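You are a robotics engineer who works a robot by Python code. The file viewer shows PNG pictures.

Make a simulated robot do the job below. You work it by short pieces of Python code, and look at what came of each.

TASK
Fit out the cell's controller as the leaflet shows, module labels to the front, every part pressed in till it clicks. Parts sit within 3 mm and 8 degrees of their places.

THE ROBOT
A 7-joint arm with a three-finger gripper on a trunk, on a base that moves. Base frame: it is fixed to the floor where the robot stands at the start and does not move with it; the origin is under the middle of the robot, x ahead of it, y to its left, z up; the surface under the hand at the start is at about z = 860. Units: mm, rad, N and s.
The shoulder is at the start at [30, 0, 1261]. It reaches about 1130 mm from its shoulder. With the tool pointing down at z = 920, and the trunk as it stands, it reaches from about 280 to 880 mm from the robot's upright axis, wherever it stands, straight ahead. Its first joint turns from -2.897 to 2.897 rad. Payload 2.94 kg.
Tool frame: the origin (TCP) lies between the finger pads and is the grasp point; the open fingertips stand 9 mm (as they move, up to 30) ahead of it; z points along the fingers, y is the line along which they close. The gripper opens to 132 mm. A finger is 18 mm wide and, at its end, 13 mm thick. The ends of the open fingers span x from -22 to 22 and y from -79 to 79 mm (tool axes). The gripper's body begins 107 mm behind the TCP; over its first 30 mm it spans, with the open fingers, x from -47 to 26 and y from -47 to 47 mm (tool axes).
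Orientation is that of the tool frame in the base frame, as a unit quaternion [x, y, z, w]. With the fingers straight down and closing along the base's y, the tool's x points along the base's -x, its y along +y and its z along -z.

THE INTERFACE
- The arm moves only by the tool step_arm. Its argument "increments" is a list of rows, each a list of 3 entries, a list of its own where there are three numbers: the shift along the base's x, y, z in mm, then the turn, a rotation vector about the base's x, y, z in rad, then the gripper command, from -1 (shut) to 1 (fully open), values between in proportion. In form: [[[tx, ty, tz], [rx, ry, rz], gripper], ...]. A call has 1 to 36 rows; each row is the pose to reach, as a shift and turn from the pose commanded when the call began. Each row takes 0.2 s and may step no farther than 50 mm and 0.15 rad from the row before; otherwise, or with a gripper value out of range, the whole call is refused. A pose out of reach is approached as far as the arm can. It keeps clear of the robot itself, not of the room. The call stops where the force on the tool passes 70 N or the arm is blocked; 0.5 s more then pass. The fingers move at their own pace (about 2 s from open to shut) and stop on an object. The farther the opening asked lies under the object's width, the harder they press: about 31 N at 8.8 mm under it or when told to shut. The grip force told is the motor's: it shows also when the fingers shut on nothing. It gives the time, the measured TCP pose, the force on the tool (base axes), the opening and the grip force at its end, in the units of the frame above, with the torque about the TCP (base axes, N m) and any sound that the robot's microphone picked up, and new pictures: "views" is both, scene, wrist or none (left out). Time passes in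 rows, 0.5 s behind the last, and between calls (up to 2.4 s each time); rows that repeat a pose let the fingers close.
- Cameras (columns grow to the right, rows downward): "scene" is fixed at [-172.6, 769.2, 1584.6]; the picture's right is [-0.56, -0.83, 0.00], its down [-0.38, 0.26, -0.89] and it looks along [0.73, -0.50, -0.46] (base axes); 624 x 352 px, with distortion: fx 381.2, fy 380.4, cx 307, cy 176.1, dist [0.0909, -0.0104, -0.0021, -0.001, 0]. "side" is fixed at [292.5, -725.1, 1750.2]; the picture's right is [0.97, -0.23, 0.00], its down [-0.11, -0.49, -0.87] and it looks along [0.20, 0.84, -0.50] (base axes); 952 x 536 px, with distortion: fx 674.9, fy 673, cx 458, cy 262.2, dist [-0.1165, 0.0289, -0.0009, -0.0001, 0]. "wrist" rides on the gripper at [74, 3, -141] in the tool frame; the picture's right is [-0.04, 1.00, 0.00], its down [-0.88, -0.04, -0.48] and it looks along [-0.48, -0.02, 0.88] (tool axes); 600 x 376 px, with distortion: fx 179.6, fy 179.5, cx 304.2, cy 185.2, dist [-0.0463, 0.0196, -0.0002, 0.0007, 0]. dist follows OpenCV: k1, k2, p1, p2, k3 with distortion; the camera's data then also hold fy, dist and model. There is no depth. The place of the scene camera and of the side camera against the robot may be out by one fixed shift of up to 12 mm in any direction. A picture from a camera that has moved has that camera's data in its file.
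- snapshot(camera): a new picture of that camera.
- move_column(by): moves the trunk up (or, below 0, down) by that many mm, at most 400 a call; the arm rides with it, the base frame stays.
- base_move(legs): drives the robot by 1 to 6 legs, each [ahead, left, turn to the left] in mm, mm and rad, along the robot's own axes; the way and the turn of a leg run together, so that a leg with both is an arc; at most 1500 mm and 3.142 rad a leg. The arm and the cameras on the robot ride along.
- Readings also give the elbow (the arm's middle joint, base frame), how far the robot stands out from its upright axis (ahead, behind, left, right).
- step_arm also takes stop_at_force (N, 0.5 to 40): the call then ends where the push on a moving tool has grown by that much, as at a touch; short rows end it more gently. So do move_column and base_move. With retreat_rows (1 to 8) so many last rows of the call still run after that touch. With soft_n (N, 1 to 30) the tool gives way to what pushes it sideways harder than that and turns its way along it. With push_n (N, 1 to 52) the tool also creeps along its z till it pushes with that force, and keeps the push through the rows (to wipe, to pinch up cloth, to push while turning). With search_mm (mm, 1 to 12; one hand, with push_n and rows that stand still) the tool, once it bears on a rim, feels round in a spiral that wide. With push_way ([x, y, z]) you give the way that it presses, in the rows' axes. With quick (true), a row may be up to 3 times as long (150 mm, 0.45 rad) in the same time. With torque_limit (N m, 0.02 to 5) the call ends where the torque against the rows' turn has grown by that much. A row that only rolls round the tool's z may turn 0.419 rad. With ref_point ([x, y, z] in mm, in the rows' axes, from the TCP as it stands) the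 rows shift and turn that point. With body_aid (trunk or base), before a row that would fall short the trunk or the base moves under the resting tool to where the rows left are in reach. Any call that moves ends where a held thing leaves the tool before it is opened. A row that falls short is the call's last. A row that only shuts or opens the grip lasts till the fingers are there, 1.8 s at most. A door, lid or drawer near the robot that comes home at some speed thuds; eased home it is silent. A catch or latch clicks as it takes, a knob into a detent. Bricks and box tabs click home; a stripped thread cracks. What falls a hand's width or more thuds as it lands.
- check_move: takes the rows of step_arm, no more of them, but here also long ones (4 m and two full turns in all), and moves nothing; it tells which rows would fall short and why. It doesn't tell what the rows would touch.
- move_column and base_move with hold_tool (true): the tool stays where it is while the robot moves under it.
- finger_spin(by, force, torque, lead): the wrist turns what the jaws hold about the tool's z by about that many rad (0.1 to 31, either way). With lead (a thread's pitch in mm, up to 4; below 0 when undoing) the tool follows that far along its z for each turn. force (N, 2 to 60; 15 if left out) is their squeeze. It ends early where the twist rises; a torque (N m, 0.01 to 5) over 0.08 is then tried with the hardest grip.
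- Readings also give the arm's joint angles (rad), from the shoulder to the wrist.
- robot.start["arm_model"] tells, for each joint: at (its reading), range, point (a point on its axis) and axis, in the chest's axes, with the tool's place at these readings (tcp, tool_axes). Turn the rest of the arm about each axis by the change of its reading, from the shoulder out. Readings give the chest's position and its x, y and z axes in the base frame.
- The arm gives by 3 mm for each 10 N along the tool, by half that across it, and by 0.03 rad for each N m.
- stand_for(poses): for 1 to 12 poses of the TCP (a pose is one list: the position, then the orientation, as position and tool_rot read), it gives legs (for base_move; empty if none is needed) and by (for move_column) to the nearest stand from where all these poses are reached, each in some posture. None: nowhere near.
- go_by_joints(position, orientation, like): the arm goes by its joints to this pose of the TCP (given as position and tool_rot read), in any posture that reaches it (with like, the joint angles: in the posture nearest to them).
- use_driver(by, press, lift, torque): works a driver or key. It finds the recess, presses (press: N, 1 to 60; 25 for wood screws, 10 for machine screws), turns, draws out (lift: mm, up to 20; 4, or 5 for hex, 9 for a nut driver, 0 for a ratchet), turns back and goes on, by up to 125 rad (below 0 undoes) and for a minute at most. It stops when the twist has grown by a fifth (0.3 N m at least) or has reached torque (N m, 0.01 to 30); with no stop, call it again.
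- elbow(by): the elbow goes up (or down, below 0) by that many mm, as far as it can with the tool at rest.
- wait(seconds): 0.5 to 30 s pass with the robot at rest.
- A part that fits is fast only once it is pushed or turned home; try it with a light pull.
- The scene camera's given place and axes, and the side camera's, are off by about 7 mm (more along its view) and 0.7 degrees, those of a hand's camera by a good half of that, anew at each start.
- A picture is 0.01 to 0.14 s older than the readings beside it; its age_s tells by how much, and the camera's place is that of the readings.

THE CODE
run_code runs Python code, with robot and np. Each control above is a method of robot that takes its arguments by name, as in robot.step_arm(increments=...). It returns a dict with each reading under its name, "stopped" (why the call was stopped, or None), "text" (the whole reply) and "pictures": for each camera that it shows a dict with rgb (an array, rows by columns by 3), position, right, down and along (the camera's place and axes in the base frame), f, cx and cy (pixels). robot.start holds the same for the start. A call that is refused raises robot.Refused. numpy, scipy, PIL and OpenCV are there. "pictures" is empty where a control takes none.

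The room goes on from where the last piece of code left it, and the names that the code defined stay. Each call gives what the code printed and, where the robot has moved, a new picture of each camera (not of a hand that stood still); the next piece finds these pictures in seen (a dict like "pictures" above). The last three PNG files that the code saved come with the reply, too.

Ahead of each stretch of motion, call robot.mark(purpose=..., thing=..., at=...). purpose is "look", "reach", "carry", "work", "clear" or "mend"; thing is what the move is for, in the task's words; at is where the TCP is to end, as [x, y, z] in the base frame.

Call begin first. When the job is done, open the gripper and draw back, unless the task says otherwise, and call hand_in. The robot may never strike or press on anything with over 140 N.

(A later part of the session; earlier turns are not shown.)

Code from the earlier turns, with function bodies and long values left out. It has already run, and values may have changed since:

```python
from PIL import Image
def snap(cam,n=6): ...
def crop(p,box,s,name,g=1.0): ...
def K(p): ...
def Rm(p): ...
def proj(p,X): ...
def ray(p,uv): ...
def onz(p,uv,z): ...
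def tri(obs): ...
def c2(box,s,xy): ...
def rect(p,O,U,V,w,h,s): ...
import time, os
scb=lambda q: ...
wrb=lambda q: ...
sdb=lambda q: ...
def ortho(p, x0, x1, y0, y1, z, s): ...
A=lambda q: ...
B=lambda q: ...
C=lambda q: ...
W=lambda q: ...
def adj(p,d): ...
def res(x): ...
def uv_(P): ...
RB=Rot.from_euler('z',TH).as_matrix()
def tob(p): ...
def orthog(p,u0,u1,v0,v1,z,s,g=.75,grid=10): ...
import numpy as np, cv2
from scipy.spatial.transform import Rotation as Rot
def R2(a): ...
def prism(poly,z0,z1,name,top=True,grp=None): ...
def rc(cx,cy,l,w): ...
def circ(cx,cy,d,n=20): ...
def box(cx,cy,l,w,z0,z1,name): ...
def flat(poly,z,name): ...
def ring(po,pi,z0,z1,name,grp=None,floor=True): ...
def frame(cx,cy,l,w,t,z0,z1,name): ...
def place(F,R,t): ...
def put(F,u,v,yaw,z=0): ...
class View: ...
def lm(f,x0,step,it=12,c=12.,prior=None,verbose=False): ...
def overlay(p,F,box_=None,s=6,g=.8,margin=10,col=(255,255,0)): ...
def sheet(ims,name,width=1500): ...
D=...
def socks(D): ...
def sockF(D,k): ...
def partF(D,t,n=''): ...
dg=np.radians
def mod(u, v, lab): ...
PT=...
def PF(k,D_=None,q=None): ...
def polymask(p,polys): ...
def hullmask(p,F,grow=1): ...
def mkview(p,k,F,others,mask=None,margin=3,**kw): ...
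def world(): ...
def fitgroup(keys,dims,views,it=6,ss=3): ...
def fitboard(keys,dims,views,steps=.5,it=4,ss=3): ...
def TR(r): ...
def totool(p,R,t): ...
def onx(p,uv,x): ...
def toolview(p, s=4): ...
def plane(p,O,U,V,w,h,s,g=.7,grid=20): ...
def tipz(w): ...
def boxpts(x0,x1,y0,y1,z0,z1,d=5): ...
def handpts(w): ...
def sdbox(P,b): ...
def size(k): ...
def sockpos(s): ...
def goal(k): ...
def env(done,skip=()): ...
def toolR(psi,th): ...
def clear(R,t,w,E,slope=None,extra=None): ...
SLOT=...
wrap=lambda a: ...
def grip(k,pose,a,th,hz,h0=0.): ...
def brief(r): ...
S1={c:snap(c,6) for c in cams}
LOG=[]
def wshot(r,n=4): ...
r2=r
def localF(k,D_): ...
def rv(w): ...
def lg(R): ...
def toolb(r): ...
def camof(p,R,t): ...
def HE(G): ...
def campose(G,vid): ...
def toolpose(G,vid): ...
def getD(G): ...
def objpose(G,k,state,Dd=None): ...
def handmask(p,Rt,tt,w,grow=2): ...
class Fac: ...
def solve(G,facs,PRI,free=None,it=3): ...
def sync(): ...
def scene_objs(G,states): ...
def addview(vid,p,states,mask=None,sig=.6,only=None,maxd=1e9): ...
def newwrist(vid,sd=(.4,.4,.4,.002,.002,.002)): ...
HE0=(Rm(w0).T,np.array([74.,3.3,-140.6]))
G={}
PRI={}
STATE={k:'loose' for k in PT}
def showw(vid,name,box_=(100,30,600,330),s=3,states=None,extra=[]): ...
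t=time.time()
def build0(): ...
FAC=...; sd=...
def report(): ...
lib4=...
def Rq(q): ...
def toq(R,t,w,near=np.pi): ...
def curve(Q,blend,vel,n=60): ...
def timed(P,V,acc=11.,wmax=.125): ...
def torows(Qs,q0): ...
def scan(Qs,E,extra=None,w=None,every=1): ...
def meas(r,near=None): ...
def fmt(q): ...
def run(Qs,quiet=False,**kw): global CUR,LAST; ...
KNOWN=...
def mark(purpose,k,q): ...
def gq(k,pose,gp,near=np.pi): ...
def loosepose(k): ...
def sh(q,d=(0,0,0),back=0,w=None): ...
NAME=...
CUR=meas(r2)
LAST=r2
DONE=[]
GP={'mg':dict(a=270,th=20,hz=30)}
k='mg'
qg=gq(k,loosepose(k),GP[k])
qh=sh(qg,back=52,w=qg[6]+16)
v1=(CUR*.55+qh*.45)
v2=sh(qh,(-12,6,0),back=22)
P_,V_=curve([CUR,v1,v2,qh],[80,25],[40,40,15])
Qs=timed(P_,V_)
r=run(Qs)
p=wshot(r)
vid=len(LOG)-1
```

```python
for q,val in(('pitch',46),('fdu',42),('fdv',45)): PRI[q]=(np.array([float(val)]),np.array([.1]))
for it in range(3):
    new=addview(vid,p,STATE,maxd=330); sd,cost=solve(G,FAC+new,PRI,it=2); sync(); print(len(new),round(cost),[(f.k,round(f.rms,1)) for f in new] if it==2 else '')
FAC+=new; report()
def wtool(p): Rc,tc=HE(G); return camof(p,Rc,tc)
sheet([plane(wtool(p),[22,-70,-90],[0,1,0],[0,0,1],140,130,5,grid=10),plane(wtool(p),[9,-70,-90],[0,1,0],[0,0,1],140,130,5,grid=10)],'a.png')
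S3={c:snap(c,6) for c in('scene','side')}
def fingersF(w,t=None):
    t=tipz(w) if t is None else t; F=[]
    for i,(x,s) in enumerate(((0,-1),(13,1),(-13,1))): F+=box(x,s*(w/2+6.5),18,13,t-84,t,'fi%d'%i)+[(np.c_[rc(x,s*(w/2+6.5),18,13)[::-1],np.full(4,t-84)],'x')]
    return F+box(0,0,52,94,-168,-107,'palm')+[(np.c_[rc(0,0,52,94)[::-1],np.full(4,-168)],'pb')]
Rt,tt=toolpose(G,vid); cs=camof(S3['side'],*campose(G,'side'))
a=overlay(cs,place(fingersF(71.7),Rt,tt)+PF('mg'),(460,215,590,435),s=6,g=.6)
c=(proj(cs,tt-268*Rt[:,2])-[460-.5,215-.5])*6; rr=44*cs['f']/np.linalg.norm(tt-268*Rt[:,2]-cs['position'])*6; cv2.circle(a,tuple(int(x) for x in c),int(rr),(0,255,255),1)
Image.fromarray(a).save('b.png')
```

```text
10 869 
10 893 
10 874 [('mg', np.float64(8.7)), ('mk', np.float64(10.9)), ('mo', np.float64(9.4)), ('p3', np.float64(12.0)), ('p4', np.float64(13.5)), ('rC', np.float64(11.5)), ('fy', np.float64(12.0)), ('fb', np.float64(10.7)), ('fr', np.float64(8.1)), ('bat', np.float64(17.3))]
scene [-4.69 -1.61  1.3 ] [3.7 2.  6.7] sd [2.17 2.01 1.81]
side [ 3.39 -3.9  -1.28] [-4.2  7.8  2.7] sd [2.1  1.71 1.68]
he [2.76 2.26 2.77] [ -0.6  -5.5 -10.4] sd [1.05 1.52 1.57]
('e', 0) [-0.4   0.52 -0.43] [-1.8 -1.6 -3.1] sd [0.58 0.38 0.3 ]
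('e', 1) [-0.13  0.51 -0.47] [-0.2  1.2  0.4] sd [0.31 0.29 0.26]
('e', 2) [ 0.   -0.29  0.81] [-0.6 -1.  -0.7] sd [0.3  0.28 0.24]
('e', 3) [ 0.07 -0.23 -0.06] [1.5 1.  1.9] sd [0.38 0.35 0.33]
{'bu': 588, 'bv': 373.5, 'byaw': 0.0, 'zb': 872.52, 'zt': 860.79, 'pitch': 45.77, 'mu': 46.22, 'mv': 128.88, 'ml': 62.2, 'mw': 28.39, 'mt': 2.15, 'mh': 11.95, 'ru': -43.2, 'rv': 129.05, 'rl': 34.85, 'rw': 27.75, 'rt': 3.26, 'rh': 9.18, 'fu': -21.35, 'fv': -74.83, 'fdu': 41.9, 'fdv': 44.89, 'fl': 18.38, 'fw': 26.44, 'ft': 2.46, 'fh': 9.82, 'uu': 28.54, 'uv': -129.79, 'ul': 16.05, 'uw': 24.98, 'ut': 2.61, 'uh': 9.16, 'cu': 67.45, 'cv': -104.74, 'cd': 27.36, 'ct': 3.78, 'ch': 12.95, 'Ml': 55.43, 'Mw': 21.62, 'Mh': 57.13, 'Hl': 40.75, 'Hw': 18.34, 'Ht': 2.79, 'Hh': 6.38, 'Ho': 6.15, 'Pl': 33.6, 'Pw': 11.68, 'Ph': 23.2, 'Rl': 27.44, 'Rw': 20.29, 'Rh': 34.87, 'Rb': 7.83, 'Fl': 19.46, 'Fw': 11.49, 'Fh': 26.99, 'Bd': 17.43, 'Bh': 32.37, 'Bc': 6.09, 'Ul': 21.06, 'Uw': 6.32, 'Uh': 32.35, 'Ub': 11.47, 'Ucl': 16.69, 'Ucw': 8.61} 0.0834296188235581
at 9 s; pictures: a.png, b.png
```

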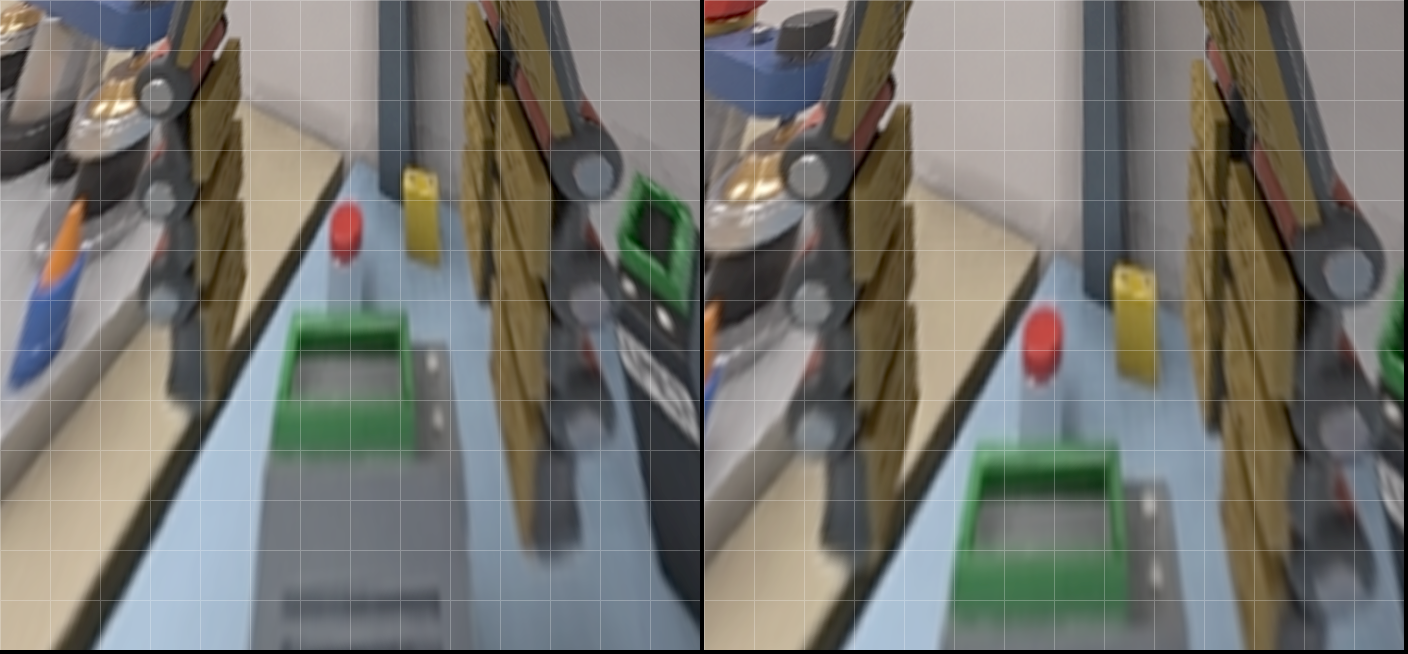

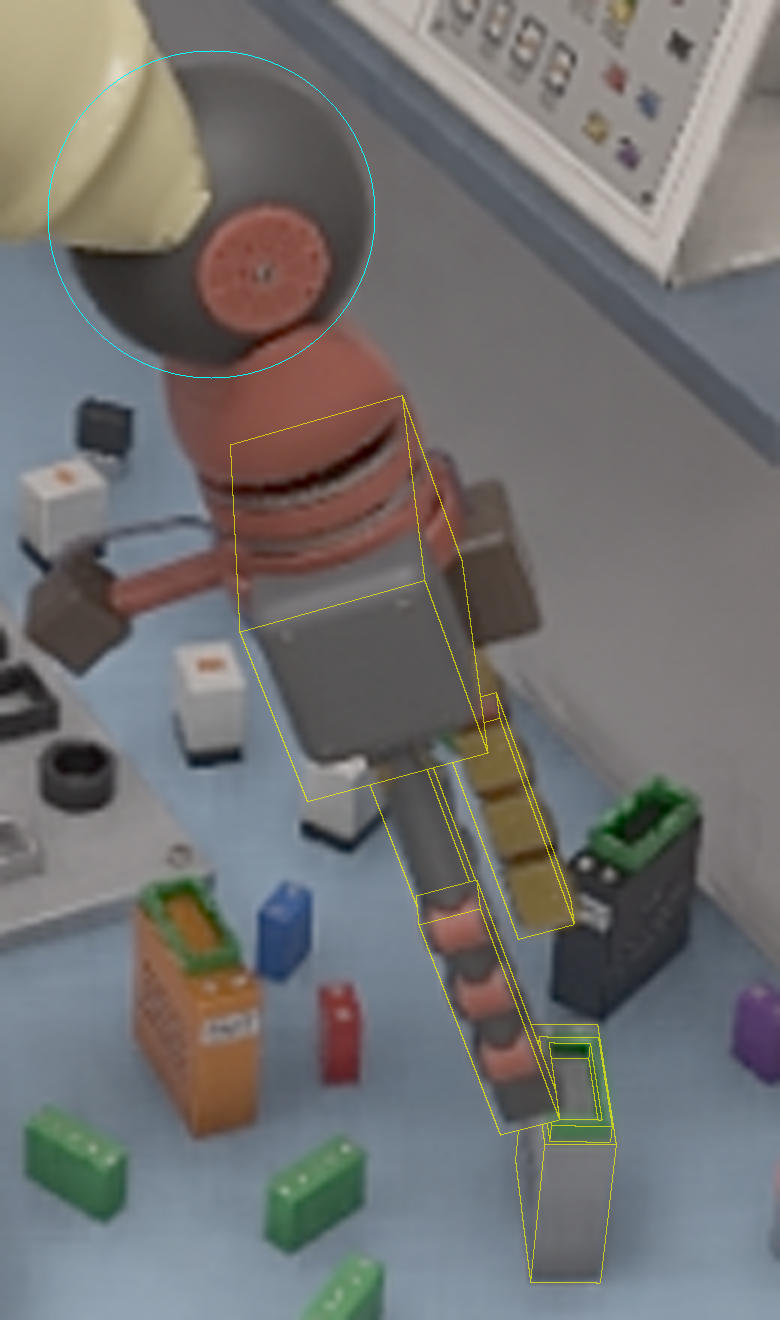

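```python
for L_ in LOG:
    R,t=TR(L_['r']); q=totool(L_['p'],R,t); print(q['position'],lg(HE0[0].T@Rm(q).T)*1000)
print(r['pictures']['wrist']['position'],p['position'],seen['wrist']['position'],r['pictures']['wrist']['along'],p['along'])
q=robot.snapshot(camera='wrist'); print(q.keys(),q['text'])
```

```text
[  73.974    3.467 -140.259] [0. 0. 0.]
[  74.02     4.541 -140.82 ] [ 4.137 -0.959 -3.235]
[  73.812    2.72  -142.206] [ 2.444 -2.372 -1.892]
[  73.666    2.876 -140.554] [-1.115 -1.036 -5.124]
Traceback (most recent call last):
  File "code24", line 4, in <module>
    print(r['pictures']['wrist']['position'],p['position'],seen['wrist']['position'],r['pictures']['wrist']['along'],p['along'])
          ~~~~~~~~~~~~~^^^^^^^^^
KeyError: 'wrist'
at 9 s; pictures: none, as the robot has not moved
```

```python
print(p['position'],seen['wrist']['position'],p['along'],seen['wrist']['along'],p['right'],seen['wrist']['right'])
q=robot.snapshot(camera='wrist'); print(q.keys(),q['text'],q['pictures']['wrist']['position'],q['pictures']['wrist']['right'])
print(r['text'])
a=p['rgb'].astype(np.float32).mean(2); b=q['pictures']['wrist']['rgb'].astype(np.float32).mean(2)
print(cv2.phaseCorrelate(a[20:150,200:560].copy(),b[20:150,200:560].copy()))
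```

```text
[ 549.9  185.9 1078.4] [ 549.9  185.9 1078.4] [ 0.718 -0.211 -0.663] [ 0.718 -0.211 -0.663] [0.294 0.956 0.015] [0.294 0.956 0.015]
dict_keys(['stopped', 'text', 'taken', 'pictures']) taken [ 549.9  185.9 1078.4] [0.294 0.956 0.015]
time_s: 8.6
position: [662.5, 153.3, 971.4]
tool_rot: [0.128, 0.977, -0.021, 0.172]
wrist_force: [0.3, 0.4, -0.5]
moment: [0.0, 0.02, 0.01]
gripper_width: 71.7
grasp_force: 0.0
joint angles: [0.042, 0.192, 0.291, 1.73, -0.127, 0.586, 0.309]
elbow: [210.7, 193.9, 1438.4]
joints allow a turn about the tool's z of: [2.618, -3.316]
trunk travel left (down, up): [-105.0, 435.0]
robot x, y, heading: [-0.3, 198.6, -0.011]
stands out: [704.0, 270.0, 275.0, 270.0]
chest position: [4.7, 200.0, 1041.4]
chest axes: [[1.0, -0.0034, -0.0044], [0.0034, 1.0, -0.0007], [0.0044, 0.0007, 1.0]]
((0.005401005662946545, 0.49811751115667846), 0.9986374529300894)
at 9 s; pictures: none, as the robot has not moved
```

```python
lib5=r'''
def setposes():
    Q=[totool(L_['p'],*TR(L_['r'])) for L_ in LOG]
    Rn=Rot.from_matrix([Rm(q).T for q in Q]).mean().as_matrix(); tn=np.median([q['position'] for q in Q],0)
    for L_ in LOG:
        Ra,ta=toolb(L_['r']); Rb_=RB.T@Rm(L_['p']).T@Rn.T; tb=RB.T@L_['p']['position']-Rb_@tn
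        L_['R']=Rb_@rv(.35*lg(Rb_.T@Ra)); L_['t']=.65*tb+.35*ta
def toolpose(G,vid):
    L_=LOG[vid]; d=G.get(('e',vid),np.zeros(6)); return rv(d[3:])@L_['R'],L_['t']+d[:3]
def look(n=3,only=None,maxd=330,its=3,free=None,keep=True,mask=None,states=None):
    "a picture where the hand stands; gives the hand's pose as the picture shows it"
    global FAC,sd
    p=wshot(LAST,n); vid=len(LOG)-1; LOG[vid]['cmd']=CUR.copy(); LOG[vid]['states']=dict(states or STATE); setposes(); newwrist(vid,(.5,.5,.5,.0025,.0025,.0025))
    return relook(vid,only,maxd,its,free,keep,mask)
def relook(vid,only=None,maxd=330,its=3,free=None,keep=True,mask=None):
    global FAC,sd
    FAC=[f for f in FAC if f.vid!=vid]; states=LOG[vid]['states']
    for it in range(its):
        new=addview(vid,LOG[vid]['p'],states,only=only,maxd=maxd,mask=mask)
        fr=[('e',vid)]+[(k,s) for k,s in states.items() if s=='in']+list(free or [])
        sd,cost=solve(G,new+[f for f in FAC if f.state=='in'],PRI,free=fr,it=2) if it<its-1 or not keep else solve(G,FAC+new,PRI,it=1)
    sync()
    if keep: FAC+=new
    q=toq(*toolpose(G,vid),LOG[vid]['r']['gripper_width'],CUR[3]); LOG[vid]['q']=q
    print('view',vid,[(f.k,int(f.rms)) for f in new],'e',np.round(G[('e',vid)][:3],2),np.round(G[('e',vid)][3:]*1000,1),'\n  hand',fmt(q),'off the aim',np.round((q-LOG[vid]['cmd'])[:3],2),np.round(np.degrees((q-LOG[vid]['cmd'])[3:6]),2))
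    return q
'''
exec(lib5); setposes()
for i in range(1,4): PRI[('e',i)]=(np.zeros(6),np.array((.5,.5,.5,.0025,.0025,.0025)))
sd,cost=solve(G,FAC,PRI,it=2); sync(); print(cost,G['he'],D['zt'],[np.round(G[('e',i)]*[1,1,1,1e3,1e3,1e3],1) for i in range(4)])
qv=toq(*toolpose(G,3),71.7); OFF=qv-CUR; OFF[6]=0; print('off',OFF)
qg=gq('mg',loosepose('mg'),GP['mg']); print(fmt(qg))
tgt=sh(qg-OFF,w=71.3)
Qs=timed(*curve([CUR,tgt],[],[16])); print(len(Qs),scan(Qs+OFF,env(DONE)))
r=run(list(Qs))
q=look(); showw(len(LOG)-1,'a.png',(200,100,420,300),6);
```

```text
875.5053828795283 [ 2.62   1.984  1.63  -0.001 -0.007 -0.009] 862.2120648117408 [array([-1. ,  0.4, -0.1, -2.4, -0.6, -1.7]), array([-0.1, -0.1, -0.1, -0.6, -0.3,  0.2]), array([ 0. ,  0.3,  0.2,  0.1, -1.6,  0.4]), array([ 0. , -0.1,  0. ,  3.3,  2. ,  1.3])]
off [-1.23  -0.787  2.278  0.002 -0.003 -0.004  0.   ]
[696.9 23.4 919.7 | 154.6 20.0 -0.0 | 55.4]
5 [(7.5, 'mg', 2), (39.0, 'mg', 4), (39.6, 'shelf', 4), (99, '', 0)]
t 9.9 aim [698.1 24.1 917.4 | 154.5 20.1 0.2 | 71.3] at [696.3 23.5 919.0 | 154.6 19.9 -0.2 | 71.1] F [ 1.   0.9 -0.7] M [-0.02  0.01  0.01] grip 0.2  ["joints allow a turn about the tool's z of: [2.618, -3.316]"]
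view 4 [('mg', 9), ('mk', 8), ('mo', 7), ('p3', 11), ('p4', 12), ('p5', 4), ('rC', 7), ('fy', 9), ('fb', 8), ('fr', 6)] e [-0.12 -0.07 -0.23] [-1.4  2.6 -0.9] 
  hand [696.9 23.1 919.1 | 154.6 19.9 -0.1 | 71.1] off the aim [-1.23 -1.06  1.7 ] [ 0.05 -0.26 -0.29]
at 10 s; pictures: scene, wrist, side, a.png
```

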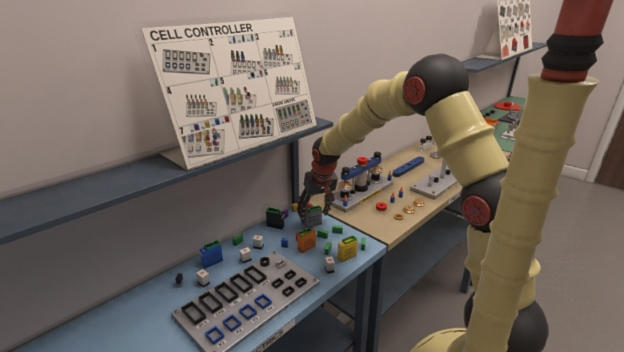

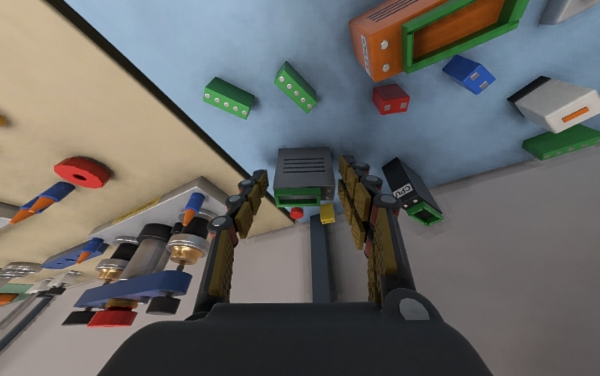

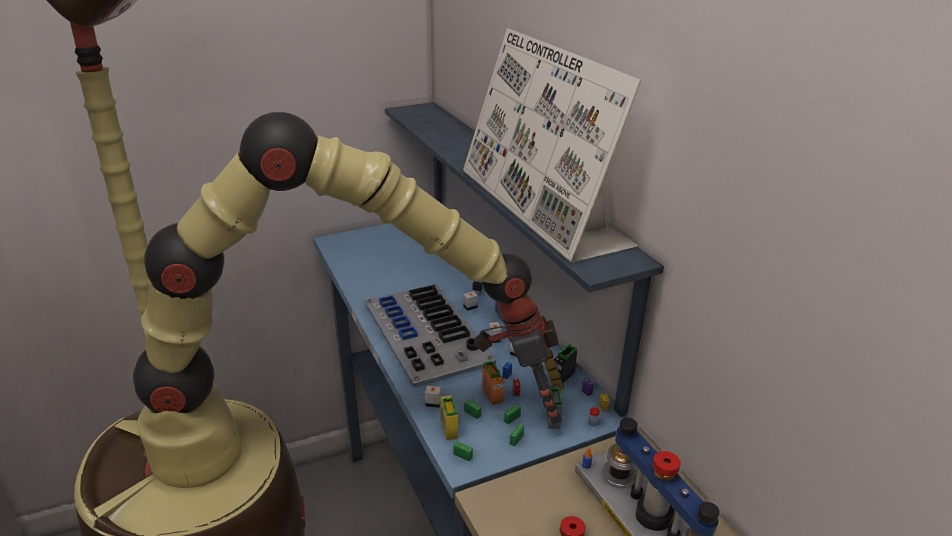

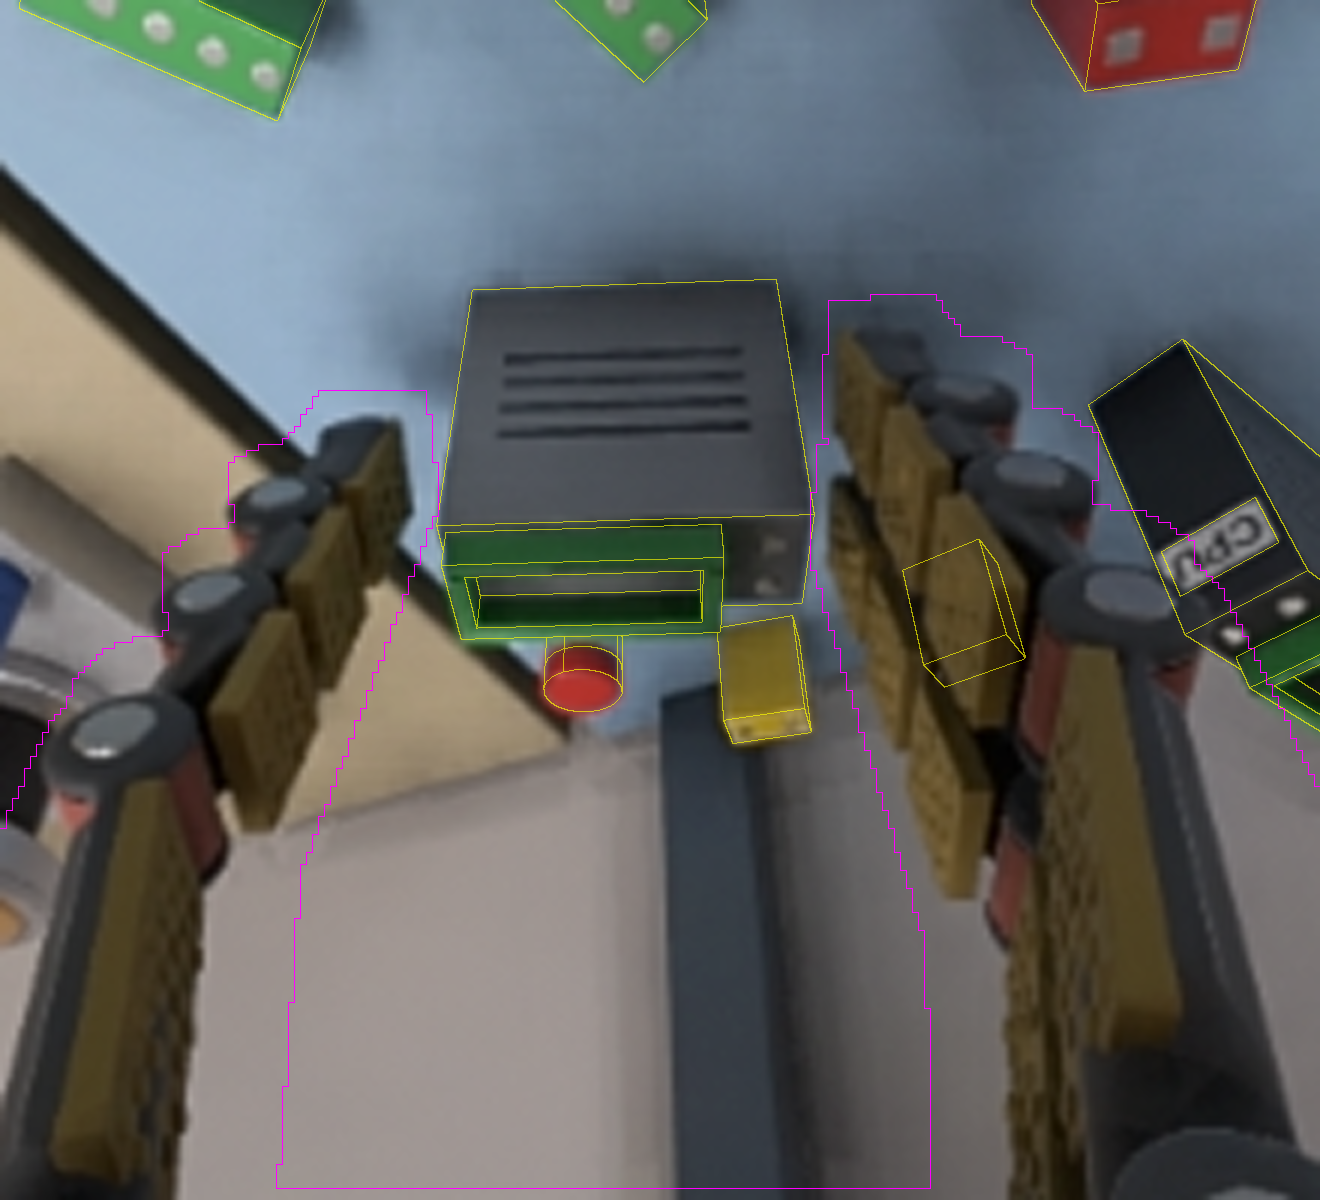

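```python
r=run([sh(CUR,w=55.5-12)])
lib6=r'''
def fithand(vid,k,R,t,sd=(1.5,1.5,1.5,.03,.03,.03),grow=1,sig=.6,mask=None,its=8,others=None):
    "pose of a held part in the tool's axes, from the hand camera; the prior is round (R,t), in the part's axes"
    L_=LOG[vid]; cam=camof(L_['p'],*HE(G)); F0=localF(k,D); c=np.array([0,0,size(k)[2]*.6])
    m=handmask(cam,np.eye(3),np.zeros(3),L_['r']['gripper_width']+3,grow)
    if mask is not None: m=m|mask
    def pose(x): Rn=R@rv(x[3:]); return Rn,t+R@(x[:3]+c)-Rn@c
    x=np.zeros(6)
    for rep in range(2):
        v=View(cam,place(F0,*pose(x)),margin=3,ss=4,mask=m,sig=sig); L=20 if k[0]=='m' else 11
        x,s,rms=lm(lambda x:v.res(place(F0,*pose(x))),x,np.r_[[.3]*3,[.3/L]*3],it=its,c=10,prior=lambda x:x/np.array(sd))
    Rn,tn=pose(x); print('in hand: moved',np.round(x[:3],2),np.round(np.degrees(x[3:]),2),'sd',np.round(s[:3],2),np.round(np.degrees(s[3:]),2),'rms',round(rms,1),'foot in tool',np.round(tn,2))
    return Rn,tn
def inhand0(k,vid):
    Rt,tt=toolpose(G,vid); Ro,to=objpose(G,k,'loose'); return Rt.T@Ro,Rt.T@(to-tt)
def heldF(k,H,vid): Rt,tt=toolpose(G,vid); return place(localF(k,D),Rt@H[0],Rt@H[1]+tt)
def heldmask(k,H,p,grow=3): return hullmask(camof(p,*HE(G)),place(localF(k,D),*H),grow)
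'''
exec(lib6)
H0=inhand0('mg',len(LOG)-1); print(H0[1]); STATE['mg']=None
q=look(mask=heldmask('mg',H0,p)); vid=len(LOG)-1
H=fithand(vid,'mg',*H0)
showw(vid,'a.png',(230,120,390,260),8,extra=heldF('mg',H,vid));
```

```text
t 11.1 aim [698.1 24.1 917.4 | 154.5 20.1 0.2 | 43.5] at [697.4 22.5 918.5 | 154.8 19.8 0.5 | 55.4] F [0.7 1.6 0.2] M [-0.02  0.   -0.01] grip 31.0  ['mean force: [0.03, 0.13, 0.09]', "joints allow a turn about the tool's z of: [2.618, -3.316]"]
[10.338  0.345 56.72 ]
view 5 [('mk', 10), ('mo', 7), ('p3', 11), ('p4', 12), ('p5', 4), ('rC', 6), ('fy', 10), ('fb', 7), ('fr', 6)] e [ 0.08  0.13 -0.19] [ 0.2  2.1 -1.7] 
  hand [697.2 23.3 919.0 | 154.8 19.7 0.5 | 55.4] off the aim [-0.89 -0.87  1.62] [ 0.26 -0.44  0.27]
in hand: moved [ 1.22  0.18 -0.57] [-0.47  0.45  0.18] sd [0.09 0.16 0.15] [0.2  0.24 0.36] rms 9.1 foot in tool [10.66 -0.58 57.21]
at 11 s; pictures: scene, wrist, side, a.png
```

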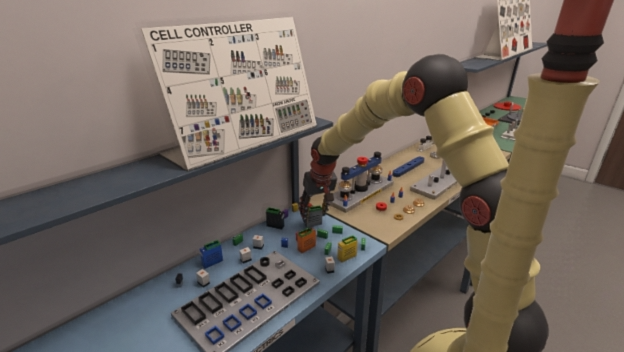

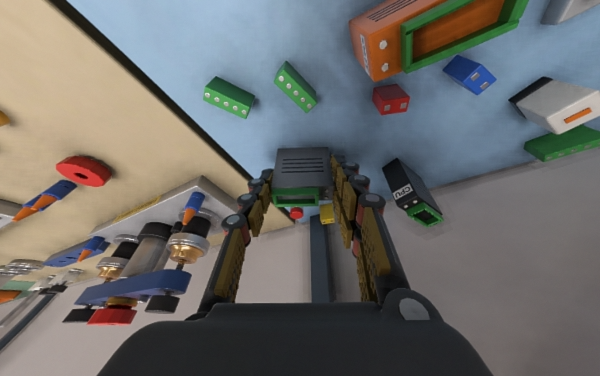

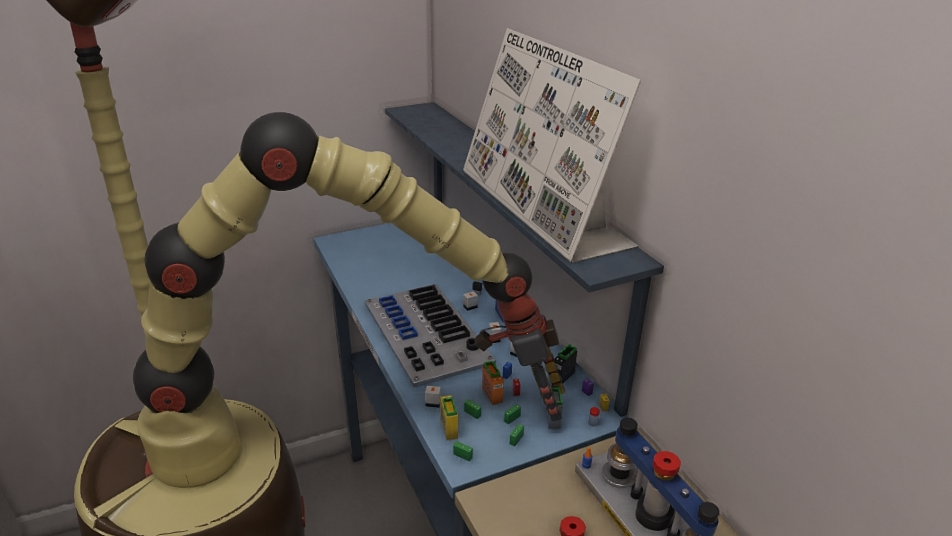

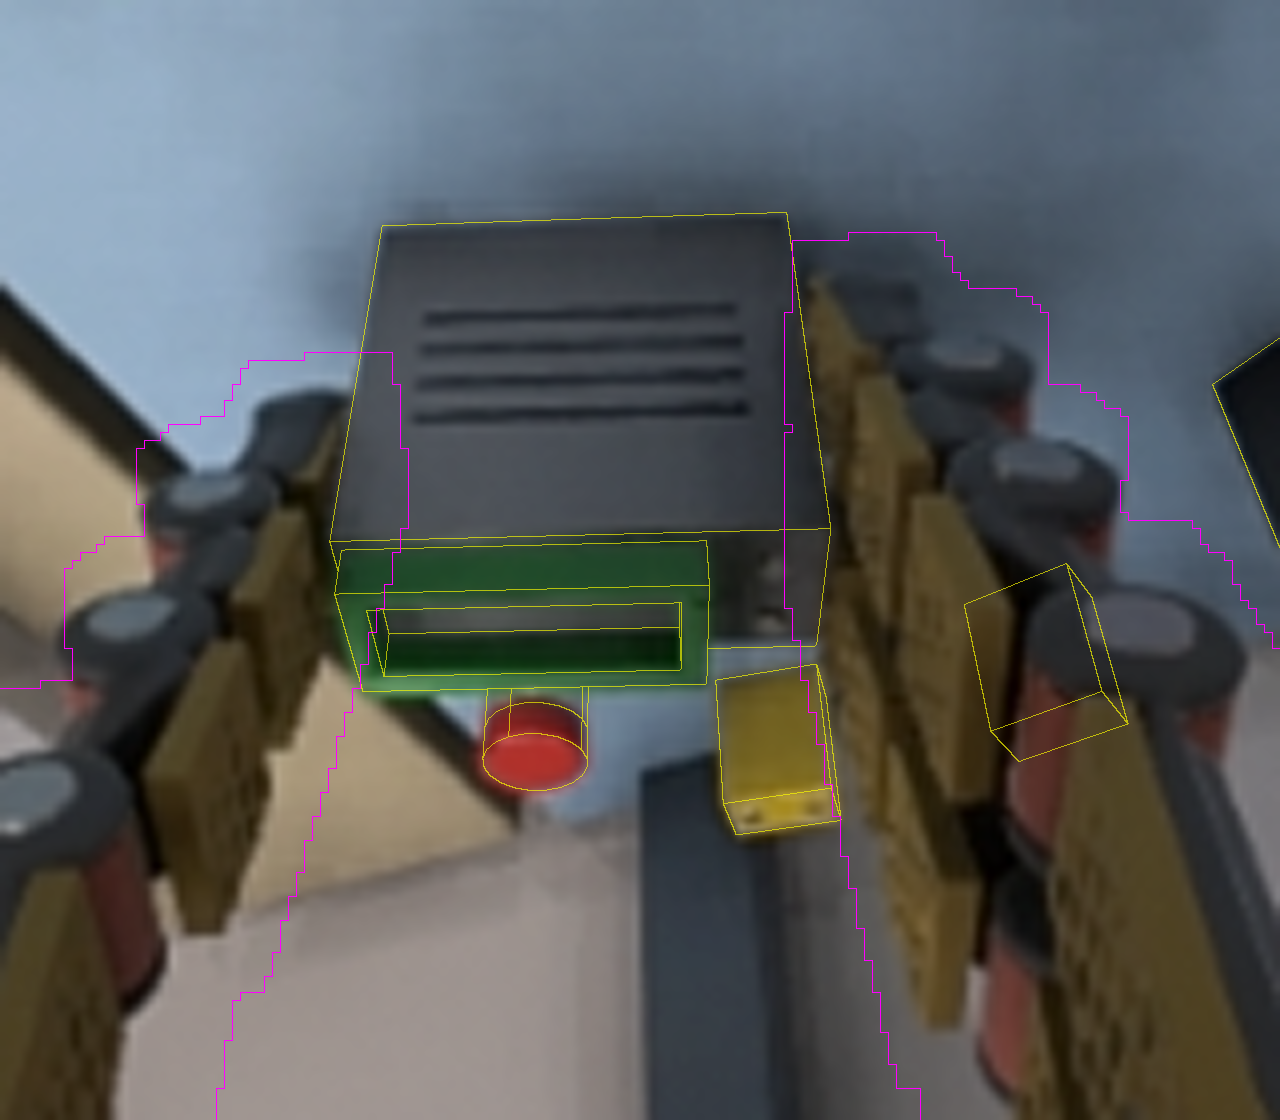

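```python
lib7=r'''
def padsF(w,yc,wd):
    t=tipz(w)-3; F=[]
    for i,(x,s) in enumerate(((0,-1),(13,1),(-13,1))):
        for j,(y0,y1) in enumerate(((0,3.5),(3.5,11))):
            b=box(x,yc+s*(wd/2+(y0+y1)/2+.05),17,y1-y0,t-80,t,'fi%d%d'%(i,j)); F+=b[1:]
    return F
def fithand(vid,k,R,t,sd=(1.5,1.5,1.5,.03,.03,.03),sig=.6,mask=None,its=8,bg=[],quiet=False):
    "pose of a held part in the tool's axes, from the hand camera; the prior is round (R,t), in the part's axes"
    L_=LOG[vid]; cam=camof(L_['p'],*HE(G)); F0=localF(k,D); l,w_,h=size(k); c=np.array([0,0,h*.6]); w=L_['r']['gripper_width']
    wd=l if abs(R[1,0])>.7 else w_
    def pose(x): Rn=R@rv(x[3:]); return Rn,t+R@(x[:3]+c)-Rn@c
    def full(x): Rn,tn=pose(x); return place(F0,Rn,tn)+padsF(w,(tn+Rn@c)[1],wd)+bg
    x=np.zeros(6)
    for rep in range(2):
        v=View(cam,place(F0,*pose(x)),margin=2,ss=4,mask=mask,sig=sig); L=20 if k[0]=='m' else 11
        x,s,rms=lm(lambda x:v.res(full(x)),x,np.r_[[.3]*3,[.3/L]*3],it=its,c=10,prior=lambda x:x/np.array(sd))
    Rn,tn=pose(x)
    if not quiet: print('in hand: moved',np.round(x[:3],2),np.round(np.degrees(x[3:]),2),'sd',np.round(s[:3],2),np.round(np.degrees(s[3:]),2),'rms',round(rms,1),'middle in tool',np.round(tn+Rn@c,2))
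    return Rn,tn
def bgF(vid,ks):
    Rt,tt=toolpose(G,vid); o=scene_objs(G,LOG[vid]['states']); return sum([place(o[k],Rt.T,-Rt.T@tt) for k in ks if k in o],[])
class YFac:
    "the middle of a held part lies midway between the pads"
    vid=-1; state='y'; k='y'
    def __init__(s,P): Rc,tc=HE(G); s.c=Rc.T@(P-tc)
    def keys(s): return ['he']
    def r(s,G,Dd): Rc,tc=HE(G); return np.array([(Rc@s.c+tc)[1]/.3])
def tocam(H): Rc,tc=HE(G); return Rc.T@H[0],Rc.T@(H[1]-tc)
def fromcam(Hc): Rc,tc=HE(G); return Rc@Hc[0],Rc@Hc[1]+tc
def putq(k,H,dz,flip=0,near=None,w=None):
    g=goal(k); Ro=R2(g[3]+flip); Rt=Ro@H[0].T; return toq(Rt,g[:3]+[0,0,dz]-Rt@H[1],CUR[6] if w is None else w,CUR[3] if near is None else near)
def partpts(k,H): l,w,h=size(k); return boxpts(-l/2,l/2,-w/2,w/2,0,h,5)@H[0].T+H[1]
def rim(k): return D[{'m':'mh','p':'Hh','r':'rh','f':'fh','u':'uh','b':'ch'}[k[0]]]
'''
exec(lib7)
H=fithand(vid,'mg',*H0,sd=(1.5,.5,.3,.02,.02,.02))
Hc=tocam(H); FAC.append(YFac(H[1]+H[0]@[0,0,38])); sd,cost=solve(G,FAC,PRI,it=2); sync(); H=fromcam(Hc); print(G['he'],H[1],D['zt'])
OFF=toq(*toolpose(G,vid),0)-CUR; OFF[6]=0; print(OFF)
qp=putq('mg',H,rim('mg')+6,near=dg(270)); print(fmt(qp))
a0=CUR+OFF
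v1=sh(a0,(-12,4,85)); v2=(v1*.5+qp*.5); v2[0]=590; v2[2]=v1[2]+5; v3=sh(qp,(-12,-14,45))
Qs=timed(*curve([a0,v1,v2,v3,qp],[30,150,35],[22,42,42,14]))
print(len(Qs),scan(Qs,env(DONE,['mg']),extra=partpts('mg',H),w=56), scan(Qs[2:],env(DONE,['mg']),extra=partpts('mg',H),w=56)[3])
print(robot.check_move(increments=torows(Qs-OFF,CUR))['text'])
```

```text
in hand: moved [ 0.97 -0.4  -0.  ] [-0.05  0.57  0.35] sd [0.07 0.13 0.12] [0.19 0.21 0.31] rms 8.6 middle in tool [-2.25 -0.59 20.74]
[ 3.077  2.605  1.183  0.    -0.007 -0.011] [10.716  0.326 56.285] 862.4865150052196
[-0.9   -0.872  1.618  0.005 -0.008  0.005  0.   ]
[633.2 493.6 948.8 | 269.9 19.9 0.6 | 43.5]
24 [(26.7, 'bench', 0), (29.5, 'shelf', 4), (20.5, 'shelf', 23), (5.3, 'bench', 0)] (6.0, 'M0', 21)
every row is in reach
at 11 s; pictures: scene, wrist, side
```

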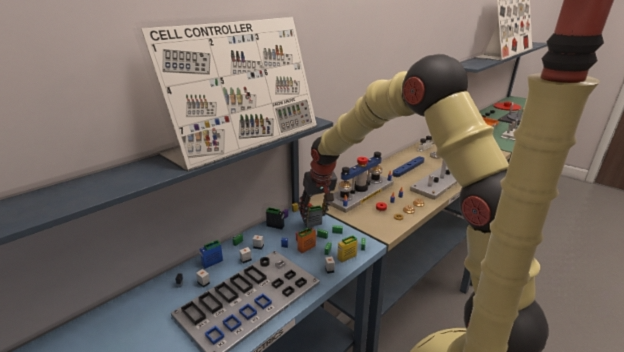

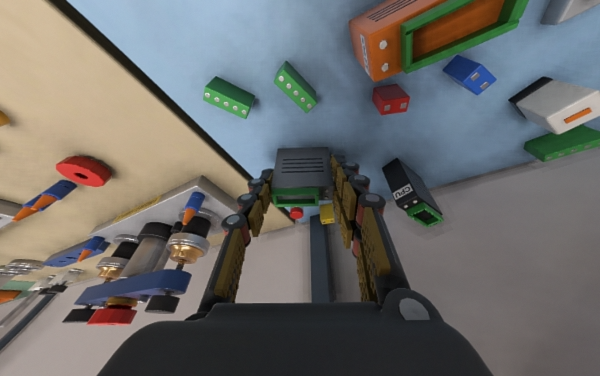

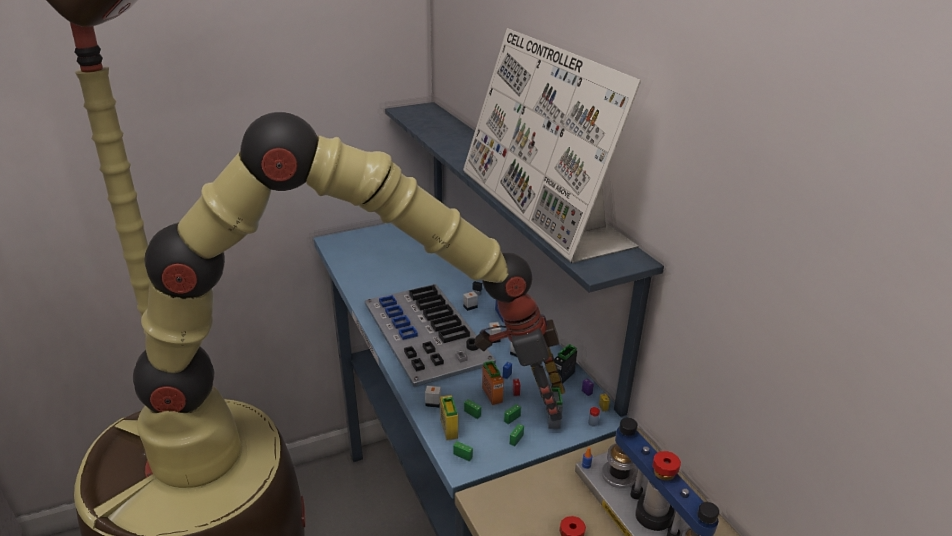

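```python
mark('carry','mg',putq('mg',H,0,near=dg(270)))
r=run(Qs-OFF); print(r['joint angles'])
q=look(mask=heldmask('mg',H,p),its=4); vid=len(LOG)-1
H2=fithand(vid,'mg',*H,sd=(.5,.3,.3,.01,.01,.01),bg=bgF(vid,['M0']))
def err(k,H,vid,flip=0):
    Rt,tt=toolpose(G,vid); g=goal(k); e=Rt@H[1]+tt-g[:3]; a=lg(Rt@H[0]@R2(g[3]+flip).T); print('foot off its place',np.round(e,2),'turn',np.round(np.degrees(a),2)); return e,a
err('mg',H,vid);err('mg',H2,vid)
a=showw(vid,None,(200,40,420,240),4,extra=heldF('mg',H2,vid))
def sidepic(k,H,vid,s=5,cam='side',m=22):
    pp=camof(snap(cam,4),*campose(G,cam)); F=heldF(k,H,vid)+(sockF(D,SLOT[k]) if SLOT[k][0]!='H' else [])
    return overlay(pp,F,s=s,g=.65,margin=m)
sheet([a,sidepic('mg',H2,vid,6)],'a.png',1600); report()
```

```text
t 16.4 aim [634.1 494.5 947.1 | 269.7 20.4 0.3 | 43.5] at [632.2 494.3 948.7 | 269.5 20.2 0.2 | 55.4] F [ 0.7  0.2 -0.8] M [ 0.   -0.03 -0.01] grip 30.8  ["joints allow a turn about the tool's z of: [4.363, -1.571]"]
[-0.543, 0.304, 0.342, 1.541, 0.438, 0.866, -1.48]
view 6 [('rD', 11), ('usb', 10), ('M1', 7), ('M2', 11), ('K0', 10), ('K1', 8), ('K2', 12)] e [ 0.08 -0.05  0.15] [0.8 1.5 2. ] 
  hand [631.9 494.4 949.3 | 269.7 20.2 0.1 | 55.4] off the aim [-2.16 -0.13  2.19] [ 0.04 -0.15 -0.23]
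in hand: moved [ 0.25 -0.24  0.08] [-0.72 -0.55 -0.02] sd [0.05 0.09 0.09] [0.14 0.17 0.23] rms 8.9 middle in tool [-2.09 -0.27 20.3 ]
foot off its place [-1.17  1.13 18.82] turn [ 0.3   0.46 -0.08]
foot off its place [-0.56  0.41 18.89] turn [-0.42 -0.09 -0.1 ]
scene [-6.25 -1.75  2.68] [3.8 1.4 6.6] sd [1.17 1.11 1.5 ]
side [ 2.72 -3.81  0.27] [-4.3  7.4  2.3] sd [1.56 0.76 1.34]
he [3.47 2.42 1.34] [ -0.2  -5.6 -10.9] sd [0.5  0.28 1.19]
('e', 0) [-0.68  0.33 -0.13] [-2.4 -1.5 -1.6] sd [0.53 0.36 0.28]
('e', 1) [-0.07 -0.12 -0.15] [-0.5 -1.1  0.3] sd [0.37 0.31 0.25]
('e', 2) [-0.06  0.25  0.1 ] [ 0.2 -2.5  0.4] sd [0.34 0.27 0.22]
('e', 3) [ 0.13 -0.11  0.29] [3.9 1.2 1.9] sd [0.29 0.27 0.23]
('e', 4) [-0.15 -0.12 -0.13] [-1.3  2.8 -0.7] sd [0.28 0.27 0.22]
('e', 5) [ 0.08  0.14 -0.14] [ 0.2  2.4 -2. ] sd [0.28 0.27 0.22]
('e', 6) [ 0.08 -0.05  0.15] [0.8 1.5 2. ] sd [0.46 0.45 0.25]
{'bu': 588, 'bv': 373.5, 'byaw': 0.0, 'zb': 873.98, 'zt': 862.25, 'pitch': 45.76, 'mu': 45.11, 'mv': 129.06, 'ml': 62.32, 'mw': 28.29, 'mt': 2.09, 'mh': 11.96, 'ru': -44.36, 'rv': 129.27, 'rl': 34.77, 'rw': 27.69, 'rt': 3.11, 'rh': 9.09, 'fu': -22.48, 'fv': -74.6, 'fdu': 41.91, 'fdv': 44.89, 'fl': 18.38, 'fw': 26.44, 'ft': 2.46, 'fh': 9.82, 'uu': 27.41, 'uv': -129.56, 'ul': 16.04, 'uw': 24.98, 'ut': 2.6, 'uh': 9.17, 'cu': 66.32, 'cv': -104.5, 'cd': 27.36, 'ct': 3.77, 'ch': 12.97, 'Ml': 55.45, 'Mw': 21.66, 'Mh': 57.23, 'Hl': 40.79, 'Hw': 18.63, 'Ht': 2.99, 'Hh': 6.29, 'Ho': 6.28, 'Pl': 33.51, 'Pw': 11.59, 'Ph': 23.33, 'Rl': 27.77, 'Rw': 20.34, 'Rh': 34.91, 'Rb': 8.08, 'Fl': 19.49, 'Fw': 11.57, 'Fh': 27.17, 'Bd': 17.43, 'Bh': 32.37, 'Bc': 6.09, 'Ul': 21.01, 'Uw': 6.14, 'Uh': 32.53, 'Ub': 11.46, 'Ucl': 16.56, 'Ucw': 9.48} 0.11158588680259213
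at 16 s; pictures: scene, wrist, side, a.png
```

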